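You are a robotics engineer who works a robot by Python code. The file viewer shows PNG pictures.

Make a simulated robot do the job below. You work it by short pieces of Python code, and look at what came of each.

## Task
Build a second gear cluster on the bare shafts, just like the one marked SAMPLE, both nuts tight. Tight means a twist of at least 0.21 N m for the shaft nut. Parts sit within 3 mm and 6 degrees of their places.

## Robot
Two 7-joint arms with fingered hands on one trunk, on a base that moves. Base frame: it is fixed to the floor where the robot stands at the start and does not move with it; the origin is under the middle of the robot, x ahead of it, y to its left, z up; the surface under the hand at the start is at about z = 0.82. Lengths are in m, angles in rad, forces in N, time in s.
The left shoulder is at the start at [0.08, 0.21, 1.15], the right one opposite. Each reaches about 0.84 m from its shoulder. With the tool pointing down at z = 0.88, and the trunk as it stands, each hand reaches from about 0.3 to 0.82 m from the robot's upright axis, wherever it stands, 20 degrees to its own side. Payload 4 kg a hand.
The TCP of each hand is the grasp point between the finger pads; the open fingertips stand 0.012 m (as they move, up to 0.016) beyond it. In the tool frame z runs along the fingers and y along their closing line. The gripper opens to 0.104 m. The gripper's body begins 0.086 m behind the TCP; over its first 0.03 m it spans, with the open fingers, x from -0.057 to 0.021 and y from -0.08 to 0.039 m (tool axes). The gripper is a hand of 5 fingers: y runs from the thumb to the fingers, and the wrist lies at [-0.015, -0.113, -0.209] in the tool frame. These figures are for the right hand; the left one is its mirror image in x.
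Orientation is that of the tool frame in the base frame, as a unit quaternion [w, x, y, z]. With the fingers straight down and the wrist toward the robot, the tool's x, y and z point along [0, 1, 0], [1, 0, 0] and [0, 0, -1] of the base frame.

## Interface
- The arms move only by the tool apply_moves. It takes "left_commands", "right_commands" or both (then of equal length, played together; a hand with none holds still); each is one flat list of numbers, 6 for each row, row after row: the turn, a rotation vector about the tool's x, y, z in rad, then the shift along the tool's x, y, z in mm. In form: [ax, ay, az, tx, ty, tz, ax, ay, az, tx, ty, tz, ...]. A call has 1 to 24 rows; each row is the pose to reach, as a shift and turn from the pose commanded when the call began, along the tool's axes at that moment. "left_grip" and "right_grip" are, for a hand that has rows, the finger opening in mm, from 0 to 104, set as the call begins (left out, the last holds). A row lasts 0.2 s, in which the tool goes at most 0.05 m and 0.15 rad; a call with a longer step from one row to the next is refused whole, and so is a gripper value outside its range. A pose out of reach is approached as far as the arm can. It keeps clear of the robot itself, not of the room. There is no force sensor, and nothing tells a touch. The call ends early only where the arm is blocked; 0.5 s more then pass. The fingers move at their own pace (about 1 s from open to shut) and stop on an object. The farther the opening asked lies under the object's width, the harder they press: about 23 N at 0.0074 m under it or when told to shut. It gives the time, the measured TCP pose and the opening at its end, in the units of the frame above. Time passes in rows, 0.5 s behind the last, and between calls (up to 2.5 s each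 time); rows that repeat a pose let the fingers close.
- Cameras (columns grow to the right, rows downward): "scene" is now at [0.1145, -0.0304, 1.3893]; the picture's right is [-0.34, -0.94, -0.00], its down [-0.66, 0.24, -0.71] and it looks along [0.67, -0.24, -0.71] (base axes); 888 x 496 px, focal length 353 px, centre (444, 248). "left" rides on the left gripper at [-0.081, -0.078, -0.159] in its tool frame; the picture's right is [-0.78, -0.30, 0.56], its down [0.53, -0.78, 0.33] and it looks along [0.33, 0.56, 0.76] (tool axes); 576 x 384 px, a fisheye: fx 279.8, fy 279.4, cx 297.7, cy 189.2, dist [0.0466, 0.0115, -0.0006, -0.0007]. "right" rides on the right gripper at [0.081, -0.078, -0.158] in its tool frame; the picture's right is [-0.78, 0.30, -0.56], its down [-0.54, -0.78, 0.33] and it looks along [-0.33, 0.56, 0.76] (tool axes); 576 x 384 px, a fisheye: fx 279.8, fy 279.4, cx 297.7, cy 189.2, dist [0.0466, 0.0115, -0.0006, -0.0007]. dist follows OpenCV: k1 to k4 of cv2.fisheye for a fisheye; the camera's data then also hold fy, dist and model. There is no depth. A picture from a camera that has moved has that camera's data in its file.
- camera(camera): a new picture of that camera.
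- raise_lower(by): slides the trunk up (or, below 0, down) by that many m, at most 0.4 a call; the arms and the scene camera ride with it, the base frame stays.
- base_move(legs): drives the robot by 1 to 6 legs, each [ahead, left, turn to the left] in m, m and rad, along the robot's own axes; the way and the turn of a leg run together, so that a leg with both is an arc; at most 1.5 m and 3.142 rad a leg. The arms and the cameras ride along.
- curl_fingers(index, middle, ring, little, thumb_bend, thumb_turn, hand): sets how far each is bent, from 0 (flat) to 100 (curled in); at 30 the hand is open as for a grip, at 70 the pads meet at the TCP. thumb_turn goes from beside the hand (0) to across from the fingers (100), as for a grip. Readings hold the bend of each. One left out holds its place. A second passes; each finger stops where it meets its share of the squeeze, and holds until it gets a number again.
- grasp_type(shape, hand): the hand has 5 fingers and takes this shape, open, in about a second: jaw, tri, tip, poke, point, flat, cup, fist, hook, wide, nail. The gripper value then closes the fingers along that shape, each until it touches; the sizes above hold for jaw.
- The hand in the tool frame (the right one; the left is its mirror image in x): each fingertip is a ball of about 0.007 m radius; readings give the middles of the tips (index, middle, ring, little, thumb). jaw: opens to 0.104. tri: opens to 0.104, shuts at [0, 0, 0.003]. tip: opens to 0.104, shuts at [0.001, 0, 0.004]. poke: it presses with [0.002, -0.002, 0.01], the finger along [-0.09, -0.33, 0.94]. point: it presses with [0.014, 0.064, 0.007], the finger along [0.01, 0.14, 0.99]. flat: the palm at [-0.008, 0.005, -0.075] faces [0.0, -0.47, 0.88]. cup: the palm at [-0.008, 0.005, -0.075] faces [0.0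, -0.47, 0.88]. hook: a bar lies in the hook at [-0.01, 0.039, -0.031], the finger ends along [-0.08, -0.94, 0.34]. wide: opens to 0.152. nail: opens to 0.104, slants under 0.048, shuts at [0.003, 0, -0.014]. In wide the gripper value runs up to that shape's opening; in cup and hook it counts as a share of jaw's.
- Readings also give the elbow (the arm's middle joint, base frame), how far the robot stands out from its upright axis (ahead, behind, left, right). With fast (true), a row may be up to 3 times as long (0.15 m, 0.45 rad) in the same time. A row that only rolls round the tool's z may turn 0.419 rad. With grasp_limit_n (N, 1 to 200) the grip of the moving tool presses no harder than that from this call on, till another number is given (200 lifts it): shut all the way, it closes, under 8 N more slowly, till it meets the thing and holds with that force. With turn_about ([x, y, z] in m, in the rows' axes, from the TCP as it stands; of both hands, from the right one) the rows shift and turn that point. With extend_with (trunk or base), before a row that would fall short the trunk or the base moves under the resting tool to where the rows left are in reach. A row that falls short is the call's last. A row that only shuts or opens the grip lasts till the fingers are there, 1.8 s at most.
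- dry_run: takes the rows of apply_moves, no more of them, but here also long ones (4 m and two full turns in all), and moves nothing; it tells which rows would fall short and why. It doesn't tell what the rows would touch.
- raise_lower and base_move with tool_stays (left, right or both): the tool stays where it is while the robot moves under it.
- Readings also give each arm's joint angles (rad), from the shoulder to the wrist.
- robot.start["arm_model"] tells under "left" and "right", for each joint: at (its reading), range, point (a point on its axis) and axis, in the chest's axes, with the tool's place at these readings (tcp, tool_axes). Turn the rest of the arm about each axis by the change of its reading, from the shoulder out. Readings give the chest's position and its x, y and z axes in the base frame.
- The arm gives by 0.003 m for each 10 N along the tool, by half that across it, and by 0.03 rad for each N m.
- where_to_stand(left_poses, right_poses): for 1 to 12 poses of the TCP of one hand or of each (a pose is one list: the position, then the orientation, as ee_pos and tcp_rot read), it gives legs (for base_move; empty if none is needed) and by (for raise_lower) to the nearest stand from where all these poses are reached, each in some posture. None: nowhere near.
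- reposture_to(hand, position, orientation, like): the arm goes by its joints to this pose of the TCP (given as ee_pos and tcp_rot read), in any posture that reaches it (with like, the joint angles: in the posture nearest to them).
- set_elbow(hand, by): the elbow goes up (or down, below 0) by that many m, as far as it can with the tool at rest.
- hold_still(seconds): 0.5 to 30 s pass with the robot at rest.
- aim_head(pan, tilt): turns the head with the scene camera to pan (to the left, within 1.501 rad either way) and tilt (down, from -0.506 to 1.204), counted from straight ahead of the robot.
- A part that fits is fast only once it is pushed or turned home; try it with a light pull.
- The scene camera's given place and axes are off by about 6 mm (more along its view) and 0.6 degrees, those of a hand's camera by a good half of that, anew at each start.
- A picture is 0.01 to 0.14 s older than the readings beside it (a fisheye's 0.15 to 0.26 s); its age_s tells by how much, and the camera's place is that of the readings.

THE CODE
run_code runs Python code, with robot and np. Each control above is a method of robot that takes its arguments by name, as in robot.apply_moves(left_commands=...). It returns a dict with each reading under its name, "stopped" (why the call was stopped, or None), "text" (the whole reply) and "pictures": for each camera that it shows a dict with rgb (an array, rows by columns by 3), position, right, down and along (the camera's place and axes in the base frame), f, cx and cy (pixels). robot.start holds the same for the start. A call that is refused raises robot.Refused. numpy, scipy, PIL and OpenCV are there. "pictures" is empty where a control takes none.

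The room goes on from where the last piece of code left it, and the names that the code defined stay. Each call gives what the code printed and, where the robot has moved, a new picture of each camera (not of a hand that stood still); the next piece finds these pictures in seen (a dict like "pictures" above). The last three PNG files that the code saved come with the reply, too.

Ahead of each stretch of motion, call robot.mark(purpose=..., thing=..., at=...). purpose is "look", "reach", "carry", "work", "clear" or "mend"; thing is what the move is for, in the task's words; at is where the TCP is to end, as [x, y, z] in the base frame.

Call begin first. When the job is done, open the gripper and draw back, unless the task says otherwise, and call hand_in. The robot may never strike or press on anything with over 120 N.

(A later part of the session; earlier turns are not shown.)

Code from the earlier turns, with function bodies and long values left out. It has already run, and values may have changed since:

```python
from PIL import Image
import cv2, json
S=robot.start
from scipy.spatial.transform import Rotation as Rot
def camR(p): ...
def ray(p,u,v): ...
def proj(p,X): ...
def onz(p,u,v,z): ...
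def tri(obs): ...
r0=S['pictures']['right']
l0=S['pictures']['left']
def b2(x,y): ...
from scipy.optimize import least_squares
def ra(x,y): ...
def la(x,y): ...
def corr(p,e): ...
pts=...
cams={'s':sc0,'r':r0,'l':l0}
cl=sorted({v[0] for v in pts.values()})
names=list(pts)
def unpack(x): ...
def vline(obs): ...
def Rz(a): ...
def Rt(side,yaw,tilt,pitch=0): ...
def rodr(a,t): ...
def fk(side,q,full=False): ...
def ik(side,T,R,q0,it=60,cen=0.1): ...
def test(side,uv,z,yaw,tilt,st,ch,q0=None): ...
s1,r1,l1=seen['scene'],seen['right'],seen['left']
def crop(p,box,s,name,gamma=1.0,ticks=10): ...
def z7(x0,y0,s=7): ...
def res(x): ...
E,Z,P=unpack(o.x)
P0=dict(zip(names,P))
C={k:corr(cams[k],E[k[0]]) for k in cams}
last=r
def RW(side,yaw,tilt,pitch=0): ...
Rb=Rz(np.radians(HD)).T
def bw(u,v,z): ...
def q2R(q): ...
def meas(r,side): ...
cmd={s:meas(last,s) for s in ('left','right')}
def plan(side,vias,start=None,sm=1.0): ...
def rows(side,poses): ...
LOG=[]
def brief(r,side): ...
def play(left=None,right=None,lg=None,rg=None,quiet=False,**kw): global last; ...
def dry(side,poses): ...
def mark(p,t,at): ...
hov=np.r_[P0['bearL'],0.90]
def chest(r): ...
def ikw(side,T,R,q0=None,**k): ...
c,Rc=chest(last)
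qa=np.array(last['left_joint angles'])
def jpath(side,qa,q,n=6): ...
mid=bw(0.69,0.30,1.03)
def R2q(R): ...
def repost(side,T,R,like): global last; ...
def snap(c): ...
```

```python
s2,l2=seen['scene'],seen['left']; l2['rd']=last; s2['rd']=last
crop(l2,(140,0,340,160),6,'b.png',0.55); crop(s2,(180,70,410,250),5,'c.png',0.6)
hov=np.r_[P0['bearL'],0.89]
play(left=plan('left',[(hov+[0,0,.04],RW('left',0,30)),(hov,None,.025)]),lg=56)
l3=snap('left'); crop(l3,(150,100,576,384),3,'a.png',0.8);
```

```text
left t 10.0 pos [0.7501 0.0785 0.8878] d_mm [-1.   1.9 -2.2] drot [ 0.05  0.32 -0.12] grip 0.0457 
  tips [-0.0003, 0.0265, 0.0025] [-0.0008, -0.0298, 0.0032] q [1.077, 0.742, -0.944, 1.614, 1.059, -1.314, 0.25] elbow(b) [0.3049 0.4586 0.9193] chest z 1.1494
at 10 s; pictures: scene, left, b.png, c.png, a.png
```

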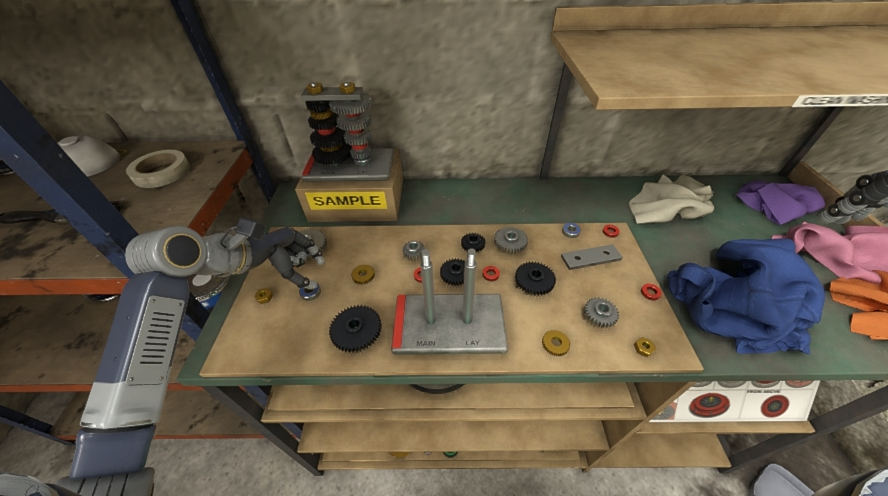

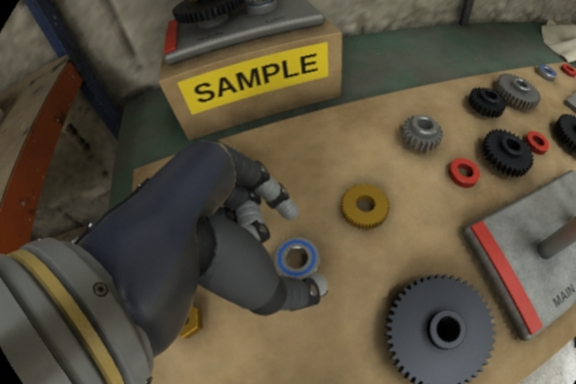

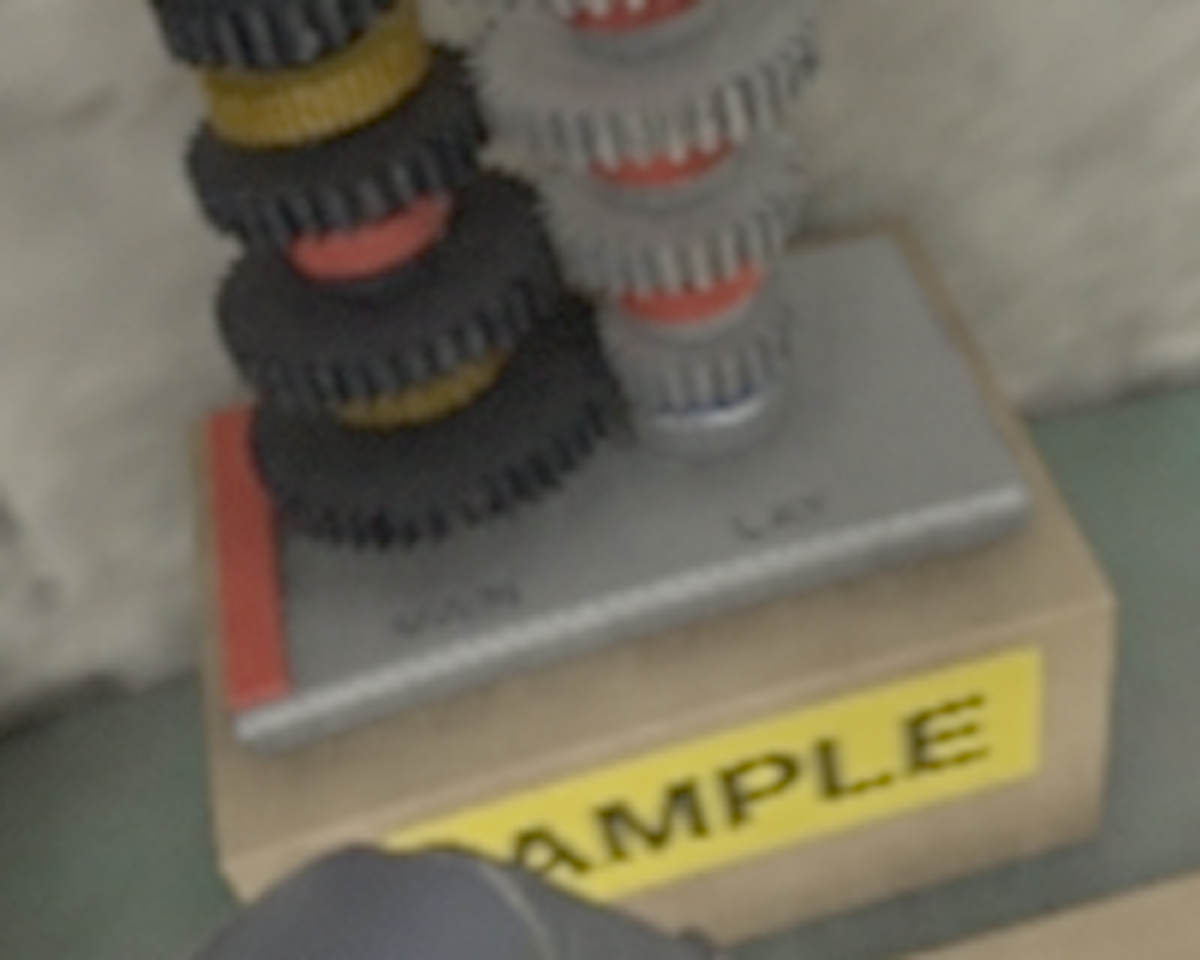

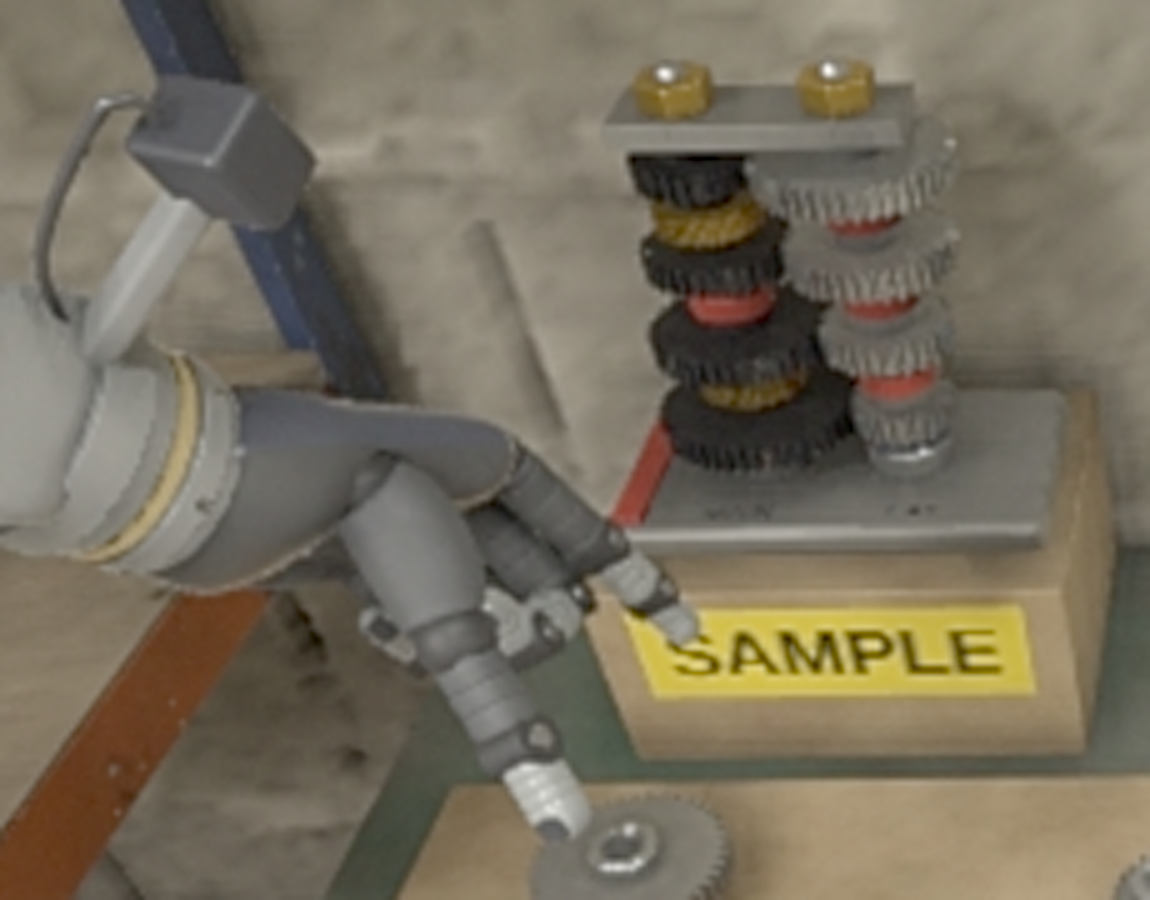

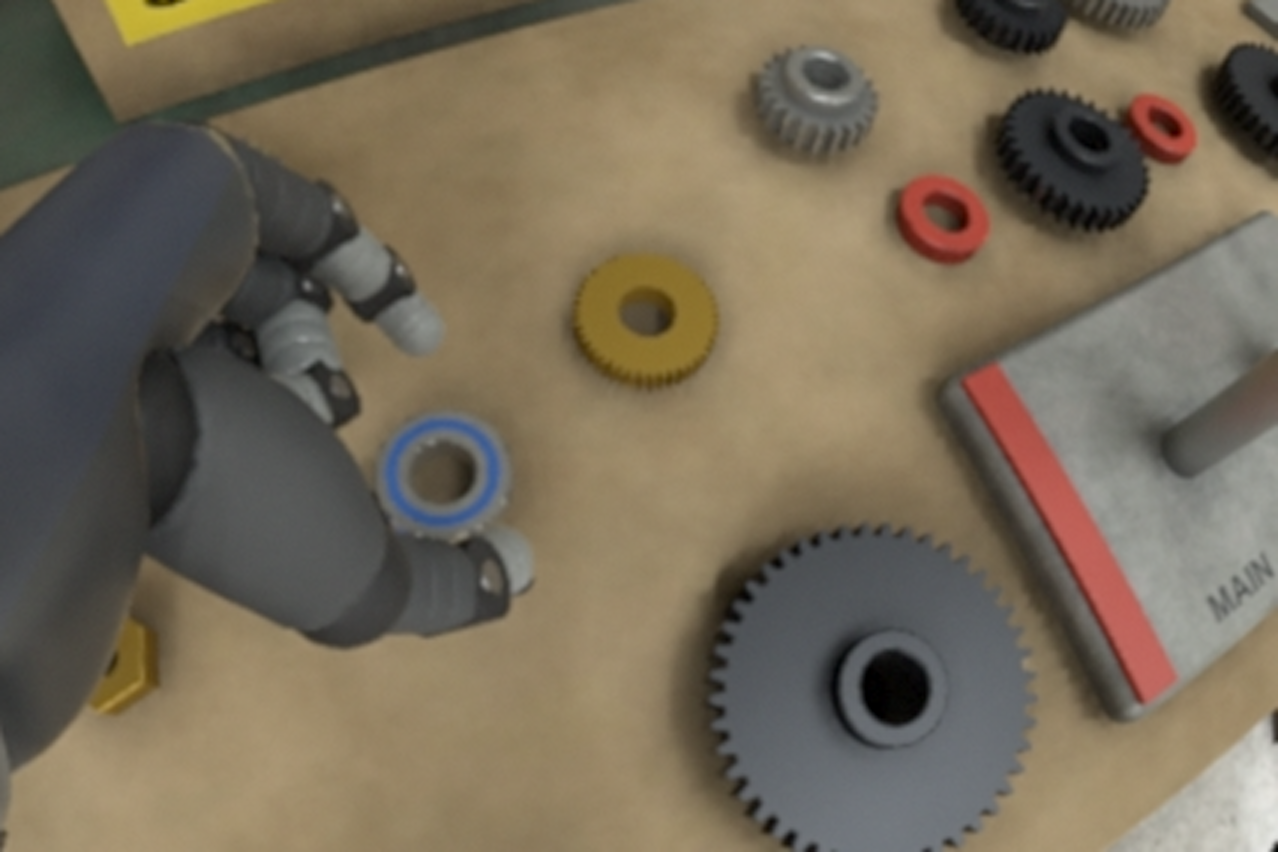

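```python
s3=seen['scene']
rr=robot.camera(camera='left'); print(rr['text']); print(rr.keys())
print(last['text'])
for p in (l2,l3,seen['left'],rr['pictures']['left']): print(p['position'],p['along'],p['age_s'])
print(np.abs(l3['rgb'].astype(float)-rr['pictures']['left']['rgb']).mean(), np.abs(l3['rgb'].astype(float)-seen['left']['rgb']).mean())
crop(l3,(140,0,360,100),6,'a.png',0.55);
```

```text
taken
dict_keys(['stopped', 'text', 'taken', 'pictures'])
t: 10.0
left_ee_pos: [0.7501, 0.0785, 0.8878]
left_tcp_rot: [0.148, 0.787, 0.56, -0.213]
left_grip_width: 0.0457
left_shape: tip
left_bend: [55.0, 94.0, 96.0, 97.0, 51.0, 100.0]
left_fingertips: [[-0.0003, 0.0265, 0.0025], [0.0092, -0.0038, -0.0486], [0.0251, -0.0068, -0.0563], [0.0359, -0.0085, -0.063], [-0.0008, -0.0298, 0.0032]]
left_joint angles: [1.077, 0.742, -0.944, 1.614, 1.059, -1.314, 0.25]
left_elbow: [0.4382, 0.3336, 0.9193]
right_ee_pos: [0.3496, -0.5071, 1.1301]
right_tcp_rot: [-0.001, 0.814, 0.581, 0.0]
right_grip_width: 0.1037
right_shape: jaw
right_bend: [30.0, 30.0, 30.0, 30.0, 30.0, 97.0]
right_fingertips: [[0.0058, 0.0575, 0.0025], [-0.0115, 0.0595, 0.0033], [-0.0285, 0.0593, -0.0003], [-0.0431, 0.0571, -0.0191], [0.0003, -0.0593, 0.0026]]
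right_joint angles: [1.48, 1.382, -0.504, 1.803, 1.45, -2.009, 0.12]
right_elbow: [0.0904, -0.4872, 1.0774]
left joints allow a turn about the tool's z of: [2.094, -2.967]
trunk travel left (down, up): [-0.525, 0.315]
robot x, y, heading: [0.1613, 0.0176, -0.336]
stands out: [0.587, 0.27, 0.451, 0.559]
chest position: [0.1648, 0.0152, 1.1494]
chest axes: [[0.9459, -0.3245, -0.0018], [0.3245, 0.9459, 0.0004], [0.0016, -0.001, 1.0]]
head pan, tilt: [0.002, 0.801]
[0.7113 0.0827 1.2181] [ 0.3508 -0.2194 -0.9105] 0.248
[0.6808 0.1136 1.0664] [ 0.4893 -0.2684 -0.8298] 0.242
[0.6808 0.1136 1.0664] [ 0.4893 -0.2684 -0.8298] 0.218
[0.6792 0.1117 1.0656] [ 0.4956 -0.2714 -0.8251] 0.216
6.713419596354167 1.6558415919174383
at 10 s; pictures: a.png
```

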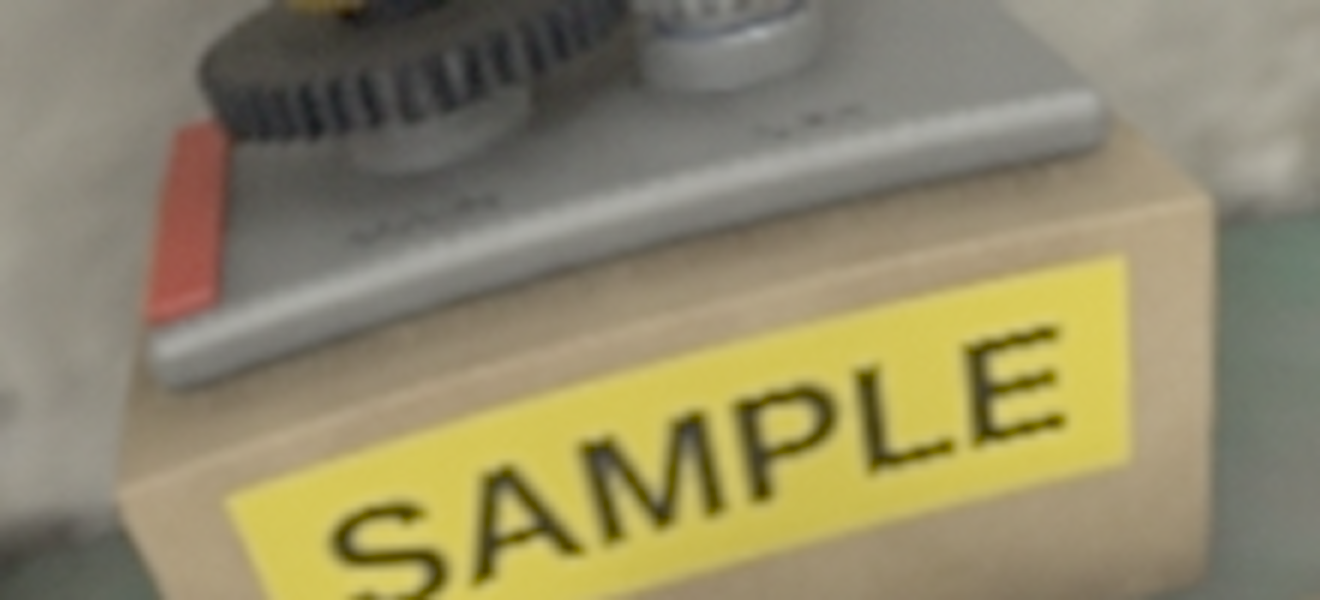

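```python
l4=rr['pictures']['left']; s4=snap('scene')
def mount(p,T,R): return R.T@(p['position']-T), R.T@camR(p).T
prs=[(l0,*meas(S,'left')),(l1,np.array([0.7823,0.1628,1.1735]),q2R([-0.001,0.814,0.581,0.0])),(l2,*meas(l2['rd'],'left')),(l3,*meas(last,'left'))]
for p,T,R in prs:
    t,Rm=mount(p,T,R); print(t,Rot.from_matrix(Rm).as_rotvec())
prr=[(r0,*meas(S,'right')),(r1,np.array([0.3502,-0.507,1.1304]),q2R([-0.001,0.814,0.581,0.0]))]
for p,T,R in prr:
    t,Rm=mount(p,T,R); print(t,Rot.from_matrix(Rm).as_rotvec())
d=robot.dry_run(left_commands=[0,0,0,0,0,0]); print(d)
for i in range(3):
    p=snap('left'); print(p['position'],p['along'])
crop(l4,(200,150,400,330),6,'a.png',0.8);crop(s4,(260,220,360,320),10,'b.png',0.8);
```

```text
[-0.0798 -0.0766 -0.1571] [-0.6777 -0.6734 -2.5056]
[-0.079  -0.0772 -0.1582] [-0.6763 -0.6707 -2.5065]
[-0.0788 -0.0771 -0.1594] [-0.6742 -0.6686 -2.5076]
[-0.0803 -0.078  -0.1594] [-0.6736 -0.6703 -2.5064]
[ 0.0815 -0.0779 -0.1575] [-0.6785  0.674   2.5066]
[ 0.0808 -0.0783 -0.158 ] [-0.6722  0.672   2.5071]
{'stopped': None, 'text': 'every row is in reach\nleft fingertips at the last pose, as now bent (base frame): [[0.784, 0.063, 0.887], [0.758, 0.107, 0.926], [0.761, 0.125, 0.925], [0.764, 0.138, 0.926], [0.717, 0.087, 0.887]]', 'every row is in reach': '', 'left fingertips at the last pose, as now bent (base frame)': [[0.784, 0.063, 0.887], [0.758, 0.107, 0.926], [0.761, 0.125, 0.925], [0.764, 0.138, 0.926], [0.717, 0.087, 0.887]], 'pictures': {}}
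[0.6792 0.1117 1.0656] [ 0.4956 -0.2714 -0.8251]
[0.6792 0.1117 1.0656] [ 0.4956 -0.2714 -0.8251]
[0.6792 0.1117 1.0656] [ 0.4956 -0.2714 -0.8251]
at 10 s; pictures: scene, left, a.png, b.png
```

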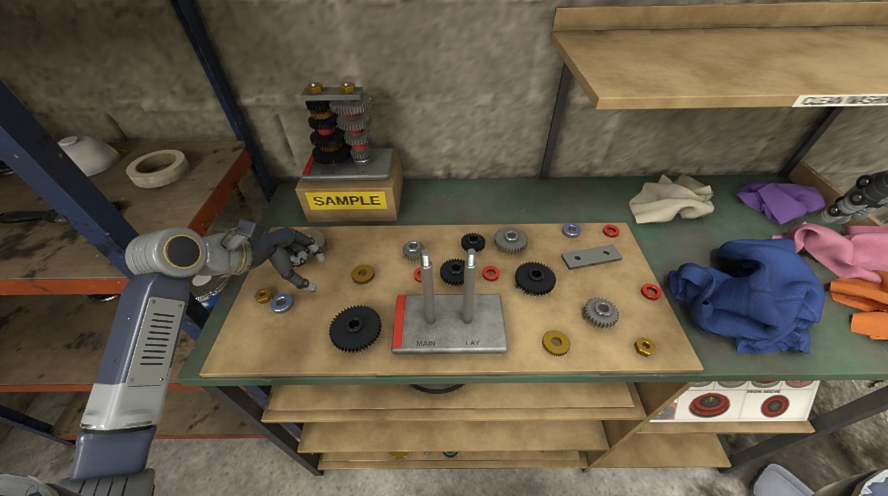

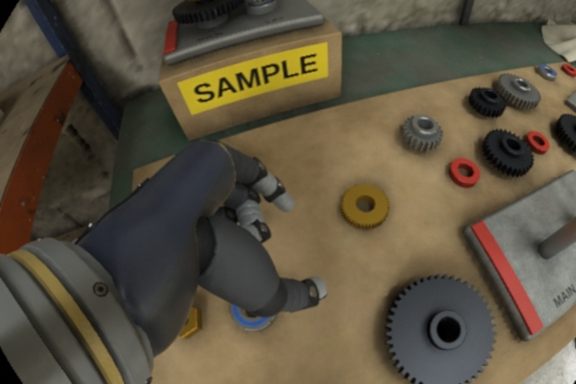

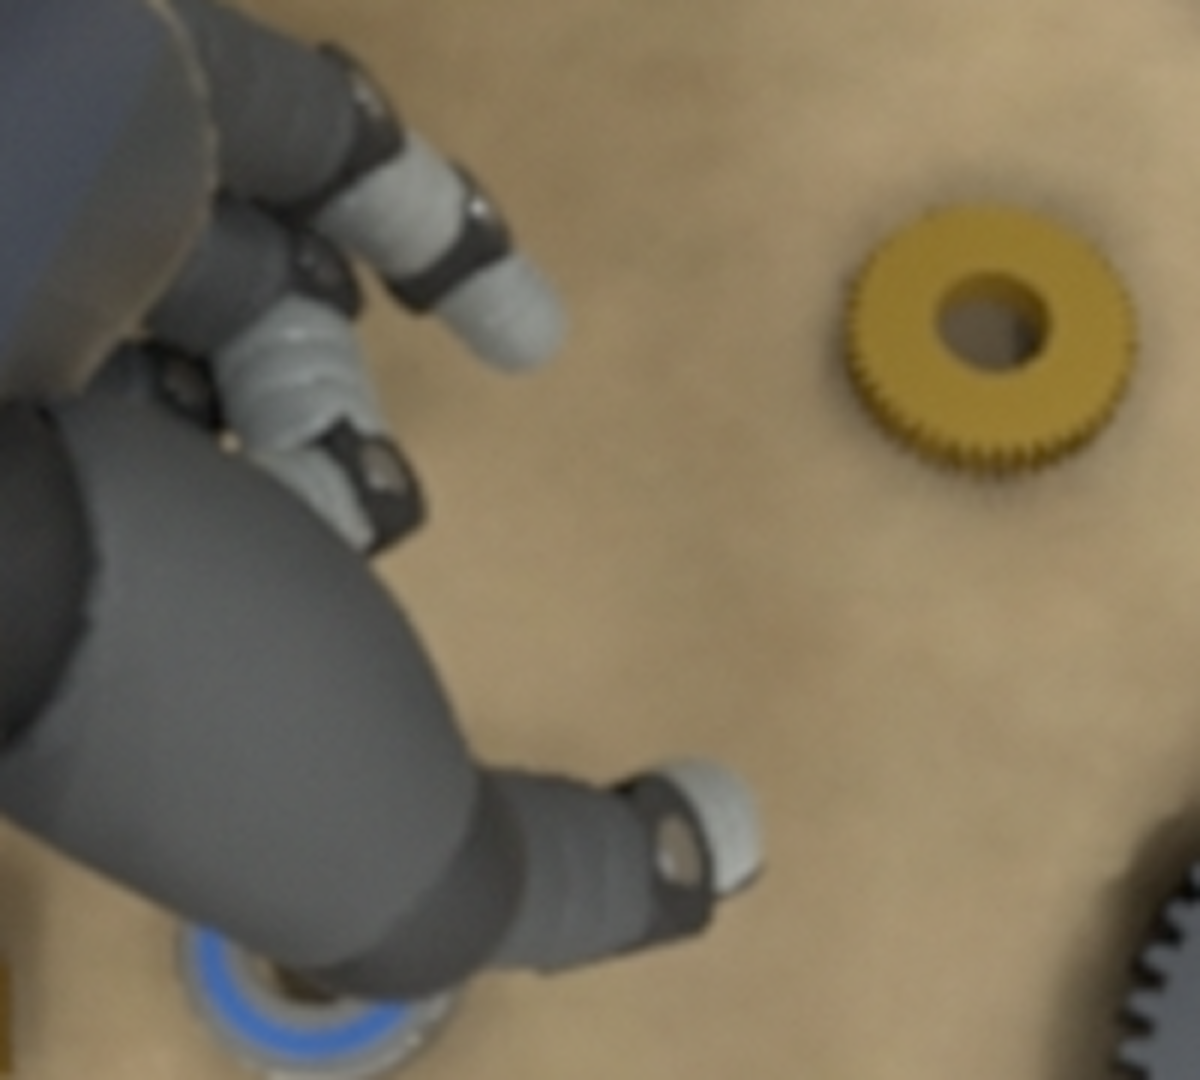

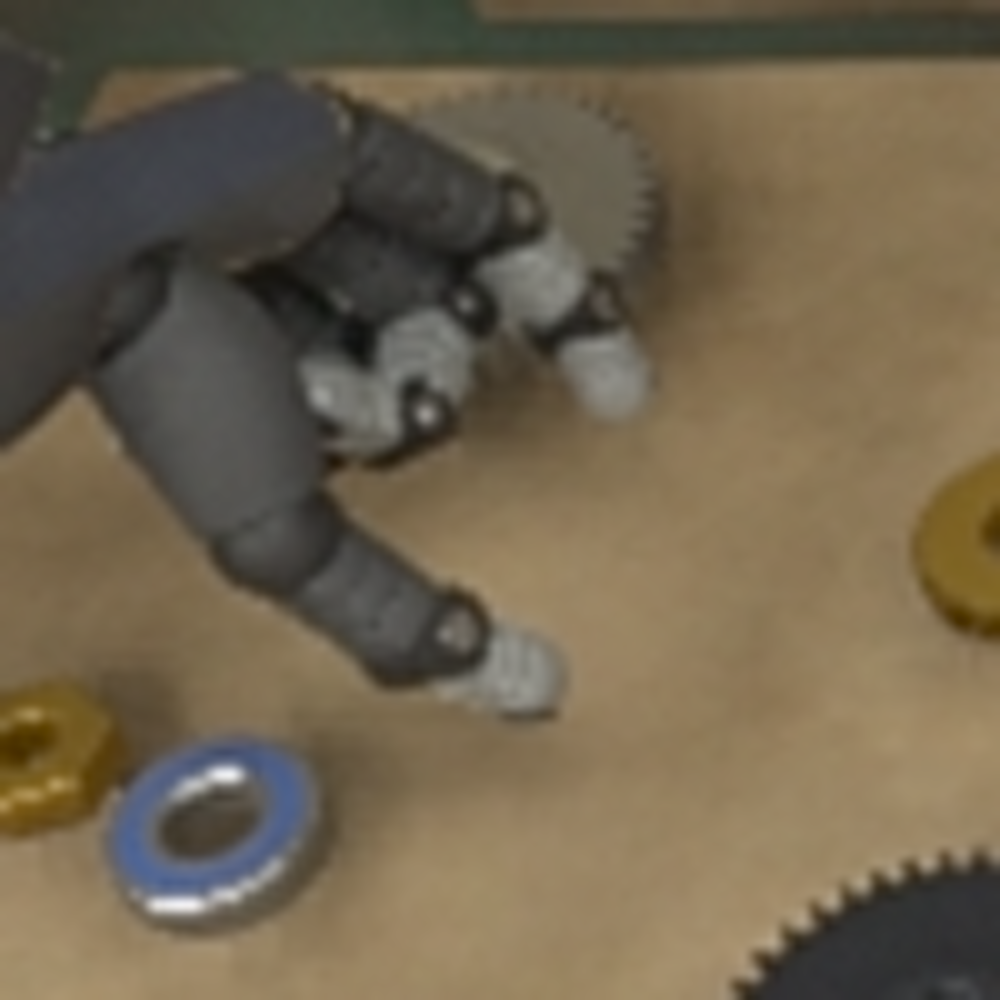

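```python
cams.update(l2=l2,l4=l4,s4=s4)
print(proj(corr(l3,E['l']),[*P0['bearL'],Z['bear']]))
for n in ('brassL','K1','red3','G1','K3','K4','main0'): print(n,proj(corr(l4,E['l']),[*P0[n],Z[pts[n][0]]]),proj(corr(l2,E['l']),[*P0[n],Z[pts[n][0]]]))
crop(l4,(330,50,576,384),4,'a.png',0.8);crop(l2,(300,85,576,375),4,'b.png',0.8);
Image.fromarray(np.hstack([crop(p,(240,240,360,330),4,None,.8) for p in (s2,s3,s4)])).save('c.png')
```

```text
[298.5983 254.864 ]
brassL [364.6363 202.9594] [334.6679 242.9599]
K1 [449.7329 329.8824] [378.6901 331.9675]
red3 [465.1743 170.177 ] [411.3433 217.1393]
G1 [425.0174 123.428 ] [385.7959 180.3283]
K3 [513.5458 143.8021] [453.2639 198.1061]
K4 [490.7119  94.5052] [447.0837 147.6747]
main0 [544.3942 250.6806] [456.9796 282.4745]
at 10 s; pictures: a.png, b.png, c.png
```

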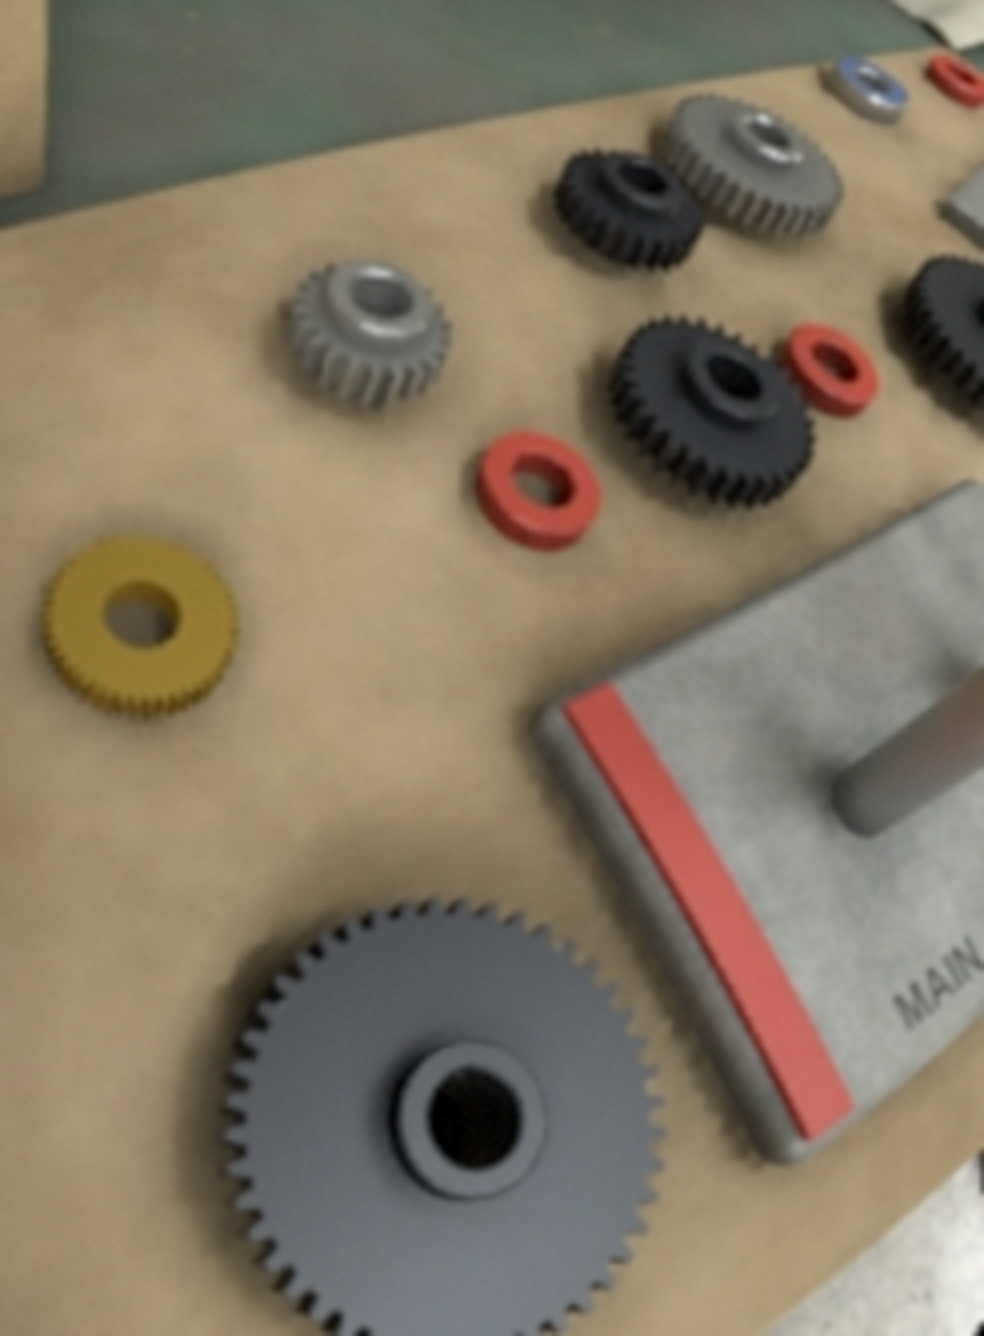

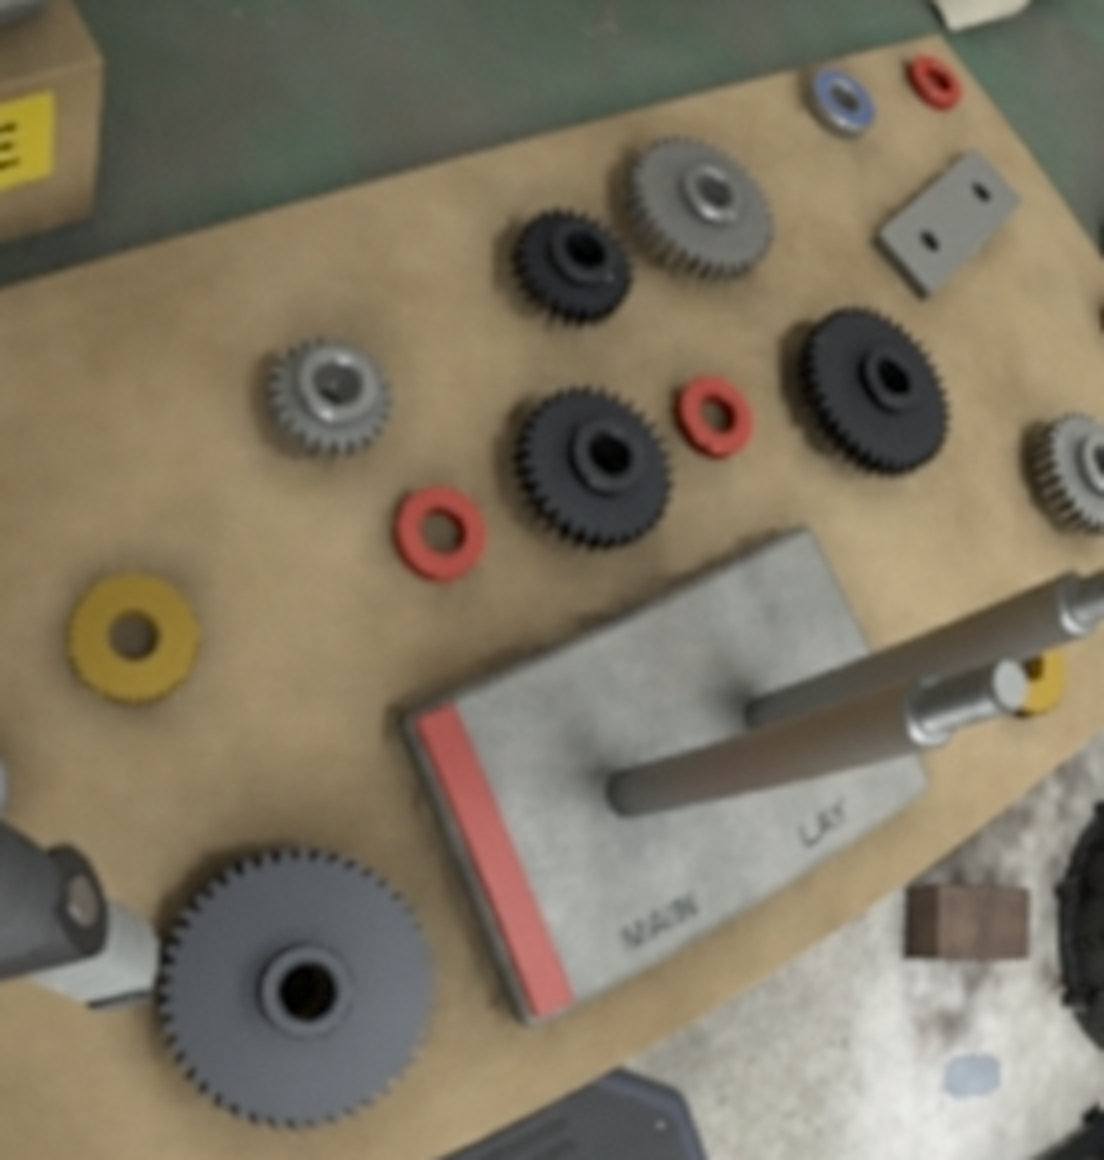

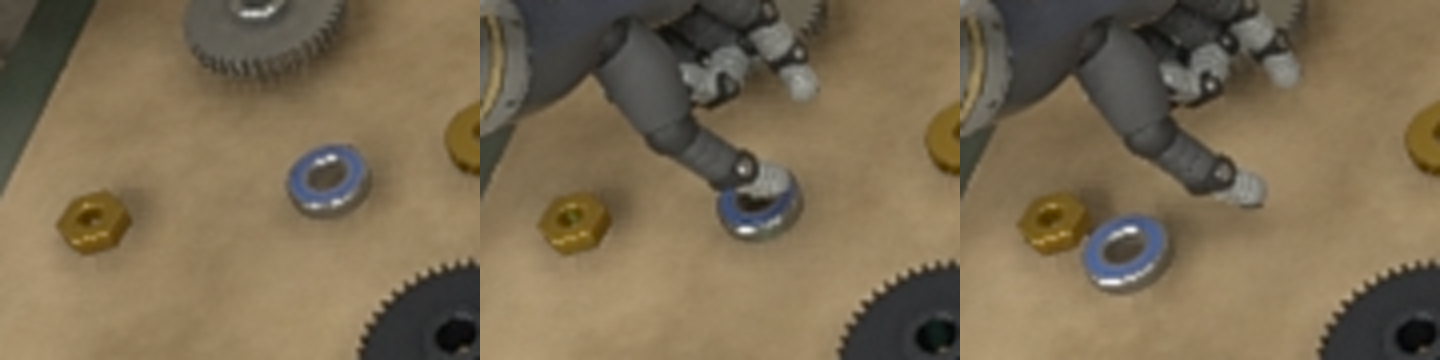

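```python
L4=z7(330,50,4);L2=z7(300,85,4)
for n,uv in {'brassL':(141,615),'K1':(475,1116),'red3':(543,479),'G1':(381,293),'K3':(736,378),'K4':(645,181),'G3':(769,132),'red2':(836,361),'bearR':(874,80),'main0':(866,800)}.items(): pts[n][1].append(('l4',L4(*uv)))
for n,uv in {'brassL':(133,636),'K1':(308,992),'red3':(442,531),'G1':(338,379),'K3':(611,455),'K4':(584,250),'G3':(713,189),'red2':(718,413),'K2':(893,374),'bearR':(846,97),'red4':(938,79),'h1':(931,241),'h2':(982,191),'main0':(628,790),'maintop':(1011,686),'BR':(937,35)}.items(): pts[n][1].append(('l2',L2(*uv)))
ck=list(cams)
def BA(x0=None):
    global E,Z,P0,C,DP,xBA
    ck=list(cams); n0=18+len(cl); n1=n0+2*len(names)
    def un(x):
        E={k:x[6*i:6*i+6] for i,k in enumerate('srl')}
        return E,dict(zip(cl,x[18:n0])),x[n0:n1].reshape(-1,2),dict(zip(ck,x[n1:].reshape(-1,6)))
    ob={c:[(i,pts[n][0],uv) for i,n in enumerate(names) for cc,uv in pts[n][1] if cc==c] for c in ck}
    def res(x):
        E,Z,P,D=un(x); r=[]
        for c in ck:
            if ob[c]:
                X=np.array([[*P[i],Z[k]] for i,k,uv in ob[c]]); r.append(((proj(corr(cams[c],E[c[0]]+D[c]),X)-[o[2] for o in ob[c]])/0.3).ravel())
            r.append(D[c]/np.array([.001]*3+[.003]*3))
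        r.append(E['s']/np.array([.004,.004,.01,.007,.007,.007]))
        for k in 'rl': r.append(E[k]/np.array([.002,.002,.005,.004,.004,.004]))
        return np.concatenate(r)
    x0=np.r_[E['s'],E['r'],E['l'],[Z.get(c,.85) for c in cl],np.ravel([P0[n] for n in names]),np.zeros(6*len(ck))]
    o=least_squares(res,x0,x_scale=0.01,loss='soft_l1',f_scale=2); E,Z,P,DP=un(o.x); P0=dict(zip(names,P))
    C={c:corr(cams[c],E[c[0]]+DP[c]) for c in ck}
    sd=np.sqrt(np.diag(np.linalg.inv(o.jac.T@o.jac)))
    print('rms',np.sqrt(np.mean(o.fun**2)));print(E);print('sd',sd[:18]);print({k:round(float(v),4) for k,v in Z.items()},sd[18:n0])
    for c in ck: print(c,DP[c])
BA()
for n in names: print(n,P0[n],[(c,np.round(proj(C[c],[*P0[n],Z[pts[n][0]]])-uv,1).tolist()) for c,uv in pts[n][1] if c in('l2','l4')])
```

```text
rms 0.7538002380656013
{'s': array([-0.0004, -0.0006, -0.0163, -0.0083, -0.0095,  0.0121]), 'r': array([ 0.0002, -0.0014,  0.0017, -0.0021, -0.004 ,  0.0006]), 'l': array([ 0.0007,  0.0002, -0.0027,  0.    ,  0.0046,  0.0003])}
sd [0.0019 0.0018 0.0024 0.0028 0.0031 0.0027 0.0016 0.0017 0.0024 0.0027 0.0027 0.0025 0.0018 0.0016 0.0024 0.0023 0.0025 0.0023]
{'b': 0.8312, 'base': 0.8488, 'bear': 0.8441, 'br': 0.8427, 'brass': 0.8417, 'hub': 0.8598, 'nut': 0.8441, 'red': 0.8409, 'top': 1.0284} [0.0028 0.0027 0.0027 0.0028 0.0027 0.0026 0.0028 0.0027 0.0022]
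s [-0.     -0.0003 -0.001  -0.002  -0.0002 -0.0002]
r [ 0.0004 -0.0006 -0.0002 -0.0008 -0.0012 -0.0006]
l [ 0.      0.0003 -0.0004 -0.0015  0.0019 -0.0012]
s1 [-0.      0.0003  0.0009  0.0006 -0.0013  0.002 ]
r1 [-0.0004  0.0003  0.0003 -0.0003 -0.0009  0.001 ]
l1 [ 0.0003  0.0001  0.      0.0005  0.0006 -0.0001]
l2 [ 0.0009 -0.0009  0.0009  0.0011  0.0024  0.0002]
l4 [-0.001   0.0005 -0.0006 -0.0001 -0.0026  0.0013]
s4 [0. 0. 0. 0. 0. 0.]
nutR [ 0.4332 -0.4292] []
nutL [0.7701 0.1927] []
brassR [ 0.4911 -0.2914] []
brassL [ 0.7593 -0.0006] [('l4', [-0.0, -0.2]), ('l2', [-0.0, -0.2])]
bearR [ 0.7251 -0.4725] [('l4', [0.2, 0.2]), ('l2', [-0.2, 0.1])]
bearL [0.7574 0.0812] []
red1 [ 0.5241 -0.5217] []
red2 [ 0.6718 -0.2493] [('l4', [0.0, 0.0]), ('l2', [-0.1, -0.0])]
red3 [ 0.7167 -0.1153] [('l4', [-0.0, 0.4]), ('l2', [-0.0, -0.3])]
red4 [ 0.6932 -0.5565] [('l2', [-0.1, 0.1])]
K1 [0.6327 0.0333] [('l4', [0.2, 0.2]), ('l2', [-0.0, -0.3])]
K2 [ 0.6258 -0.3235] [('l2', [-0.0, 0.1])]
K3 [ 0.6933 -0.1802] [('l4', [0.1, -0.4]), ('l2', [-0.2, -0.2])]
K4 [ 0.7576 -0.2439] [('l4', [-0.1, -0.6]), ('l2', [0.3, 0.3])]
G1 [ 0.7817 -0.1162] [('l4', [-0.1, 0.2]), ('l2', [0.0, 0.4])]
G2 [ 0.5134 -0.397 ] []
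G3 [ 0.7393 -0.326 ] [('l4', [-0.1, 0.0]), ('l2', [0.1, -0.0])]
G4 [0.881  0.1019] []
h1 [ 0.6447 -0.4355] [('l2', [-0.0, -0.3])]
h2 [ 0.6371 -0.5009] [('l2', [-0.0, -0.0])]
FR [ 0.37  -0.498] []
FL [0.6407 0.2966] []
BL [0.981  0.1817] []
BR [ 0.7094 -0.6136] [('l2', [0.2, -0.1])]
lay0 [ 0.5794 -0.1602] []
main0 [ 0.6013 -0.098 ] [('l4', [-0.4, 0.1]), ('l2', [0.2, 0.6])]
laytop [ 0.5795 -0.1611] []
maintop [ 0.6005 -0.0979] [('l2', [-0.0, -0.1])]
at 10 s; pictures: none, as the robot has not moved
```

```python
MT={'left':(np.array([-0.0796,-0.0772,-0.1586]),Rot.from_rotvec([-0.6755,-0.6708,-2.5065]).as_matrix()),'right':(np.array([0.0811,-0.078,-0.158]),Rot.from_rotvec([-0.6755,0.672,2.5068]).as_matrix())}
def toolpose(p,side):
    t,Rm=MT[side]; R=camR(p).T@Rm.T; return p['position']-R@t,R
def toolcam(side,p):
    q=dict(p); t,Rm=MT[side]; q['position']=t; q['right'],q['down'],q['along']=Rm.T; return corr(q,E[side[0]])
tc=toolcam('left',l4)
T4,R4=toolpose(corr(l4,DP['l4']),'left'); print(T4,cmd['left'][0])
a=z7(200,150,6);b=z7(260,220,10); Cs=corr(s4,E['s']+DP['s1'])
for n,u,v in [('midPIP',(320,265),(470,305)),('midDIP',(378,470),(425,412)),('iPIP',(365,100),(520,205)),('iDIP',(478,208),(603,300)),('thIP',(677,845),(455,630)),('itip',(517,320),(612,380)),('thtip',(700,820),(525,678))]:
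    X,e=tri([(C['l4'],*a(*u)),(Cs,*b(*v))]); print(n,R4.T@(X-T4),X[2],e)
def circ(c,r,n=48,R=np.eye(3)):
    t=np.linspace(0,2*np.pi,n,endpoint=False); return np.asarray(c)+r*np.stack([np.cos(t),np.sin(t),0*t],1)@R.T
def ball(p,c,r):
    d=np.asarray(c)-p['position']; d/=np.linalg.norm(d); u=np.cross(d,[0.3,0.5,1]); u/=np.linalg.norm(u); return circ(c,r,24,np.array([u,np.cross(d,u),d]).T)
def over(p,box,s,curves,name=None,gamma=.8):
    a=crop(p,box,s,None,gamma)
    for cu in curves:
        pp,X=cu[0],cu[1]; col=cu[2] if len(cu)>2 else (0,255,0)
        uv=np.atleast_2d(proj(pp,X) if pp is not None else X); uv=(uv+.5-box[:2])*s-.5
        for u in uv: cv2.circle(a,(int(round(u[0]*8)),int(round(u[1]*8))),10,col,-1,cv2.LINE_AA,3)
    if name: Image.fromarray(a).save(name)
    return a
ft=l2['rd']['left_fingertips']
over(l2,(230,140,370,350),6,[(tc,ball(tc,ft[i],.007)) for i in (0,4)],'a.png')
pb=onz(Cs,*b(212,817),Z['bear']); print('bearing',pb,Rb@pb,pb[:2]-P0['bearL'])
over(l4,(170,270,300,360),8,[(C['l4'],circ(pb,r)) for r in (.0085,.0175)],'b.png');
```

```text
[0.7492 0.0775 0.889 ] [0.7511 0.0766 0.89  ]
midPIP [ 0.0065  0.032  -0.0325] 0.9139493417920863 [array([ 0. , -0.4]), array([-0.1,  0.1])]
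midDIP [ 0.0051  0.0032 -0.0344] 0.9162341722848116 [array([-0.,  0.]), array([ 0., -0.])]
iPIP [-0.0097  0.043  -0.0394] 0.9280429001534841 [array([-0.2, -2.2]), array([-0.2,  0.8])]
iDIP [-0.0052  0.0419 -0.0133] 0.90326931055324 [array([ 0. , -1.6]), array([-0.2,  0.6])]
thIP [-0.0058 -0.0421 -0.0205] 0.9095151912171997 [array([-0.4,  0.8]), array([ 0.2, -0.2])]
itip [ 0.0003  0.0323 -0.0023] 0.890953110272317 [array([ 0.1, -1.3]), array([-0.2,  0.5])]
thtip [ 0.0024 -0.0349  0.0017] 0.8862192694356137 [array([-0.4,  1. ]), array([ 0.3, -0.3])]
bearing [0.7395 0.1593 0.8441] [0.6467 0.3926 0.8441] [-0.0178  0.0781]
at 10 s; pictures: a.png, b.png
```

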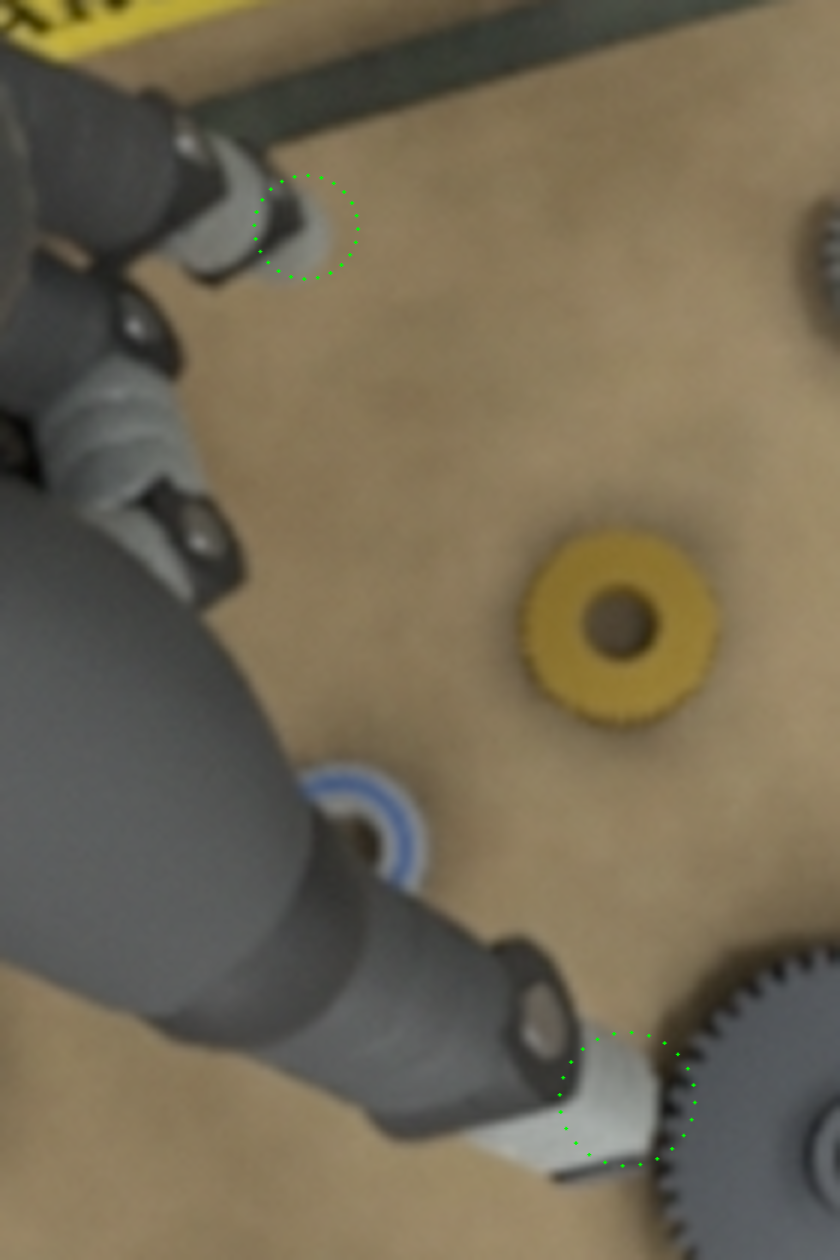

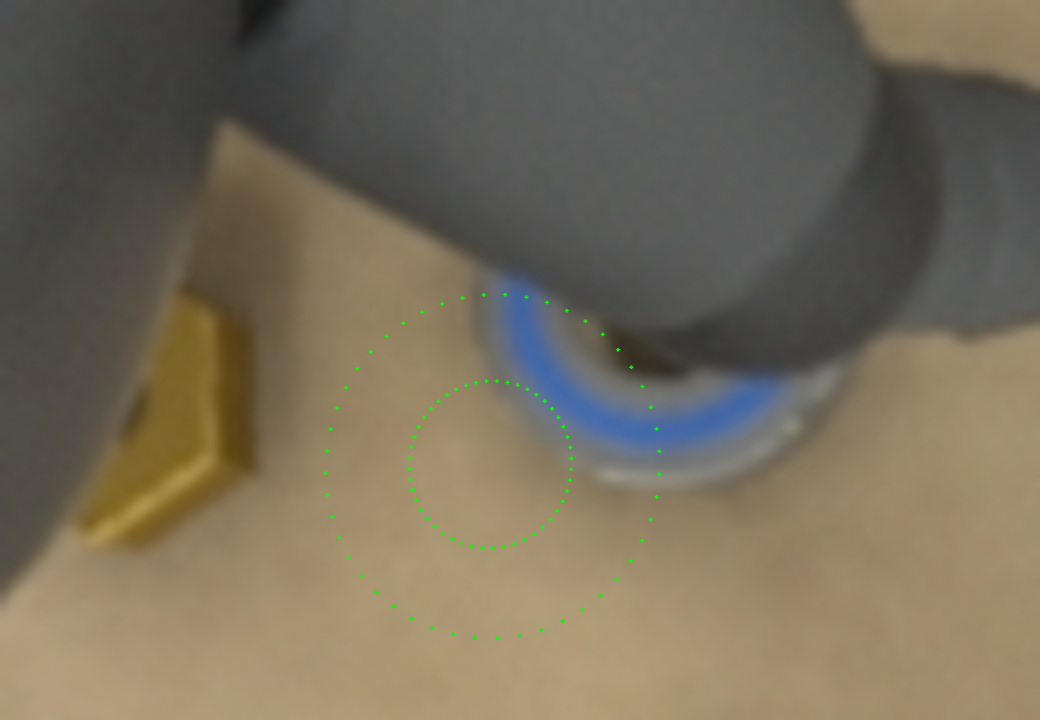

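```python
l5=snap('left'); s5=snap('scene')
X,e=tri([(C['l4'],*z7(170,270,8)(665,300)),(Cs,*b(212,817))]); print(X,e,Rb@X)
print(onz(C['l4'],*z7(170,270,8)(665,300),Z['bear']))
Image.fromarray(np.hstack([crop(p,(170,230,340,360),4,None,.8) for p in (l4,l5)])).save('a.png')
Image.fromarray(np.hstack([crop(p,(240,260,340,330),7,None,.8) for p in (s4,s5)])).save('b.png')
```

```text
[0.7361 0.1453 0.8534] [array([-8.6, 12.7]), array([ 6. , -3.5])] [0.648  0.3782 0.8534]
[0.7432 0.1352 0.8441]
at 10 s; pictures: a.png, b.png
```

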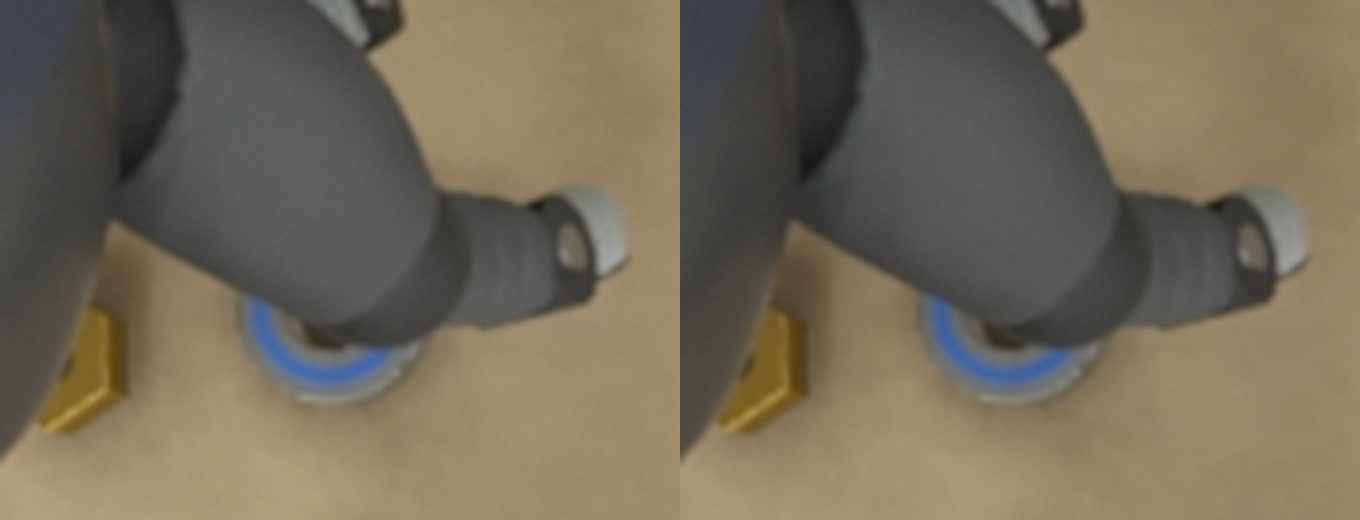

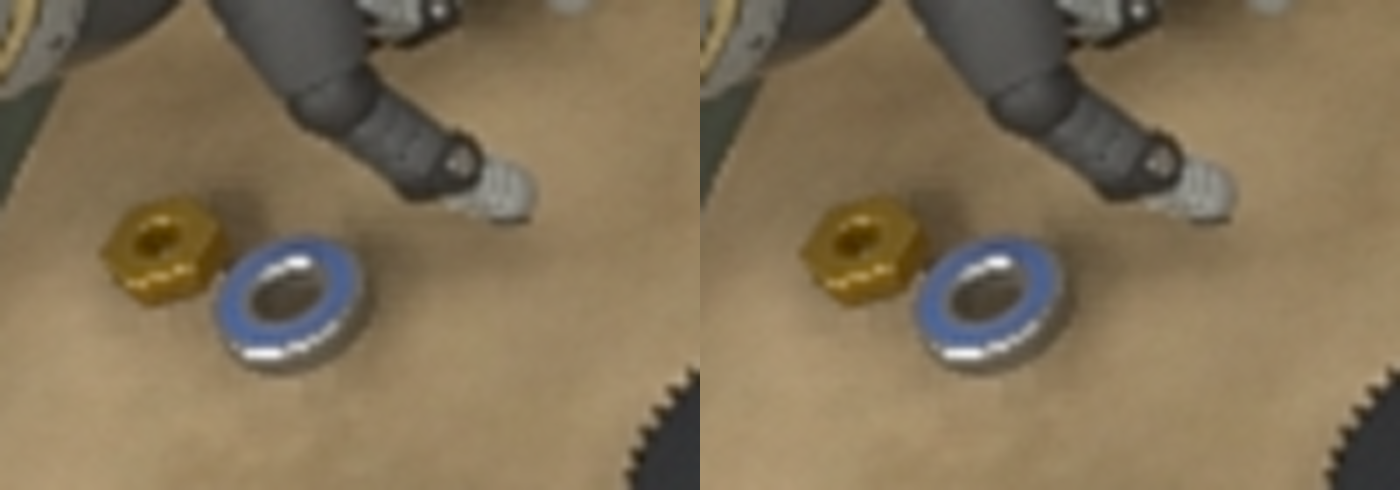

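```python
tcr=toolcam('right',r0); tcn={'left':corr(tc,-E['l']),'right':corr(tcr,-E['r'])}
out=[]
for p,t,side in ((l0,tc,'left'),(r0,tcr,'right')):
    ft=S[side+'_fingertips']; row=[]
    for i in (0,4):
        u=proj(t,ft[i]).astype(int); box=(u[0]-30,u[1]-30,u[0]+30,u[1]+30)
        row.append(over(p,box,10,[(t,ball(t,ft[i],.007)),(tcn[side],ball(t,ft[i],.007),(255,0,0))]))
    out.append(np.hstack(row))
Image.fromarray(np.vstack(out)).save('a.png')
```

```text
at 10 s; pictures: a.png
```

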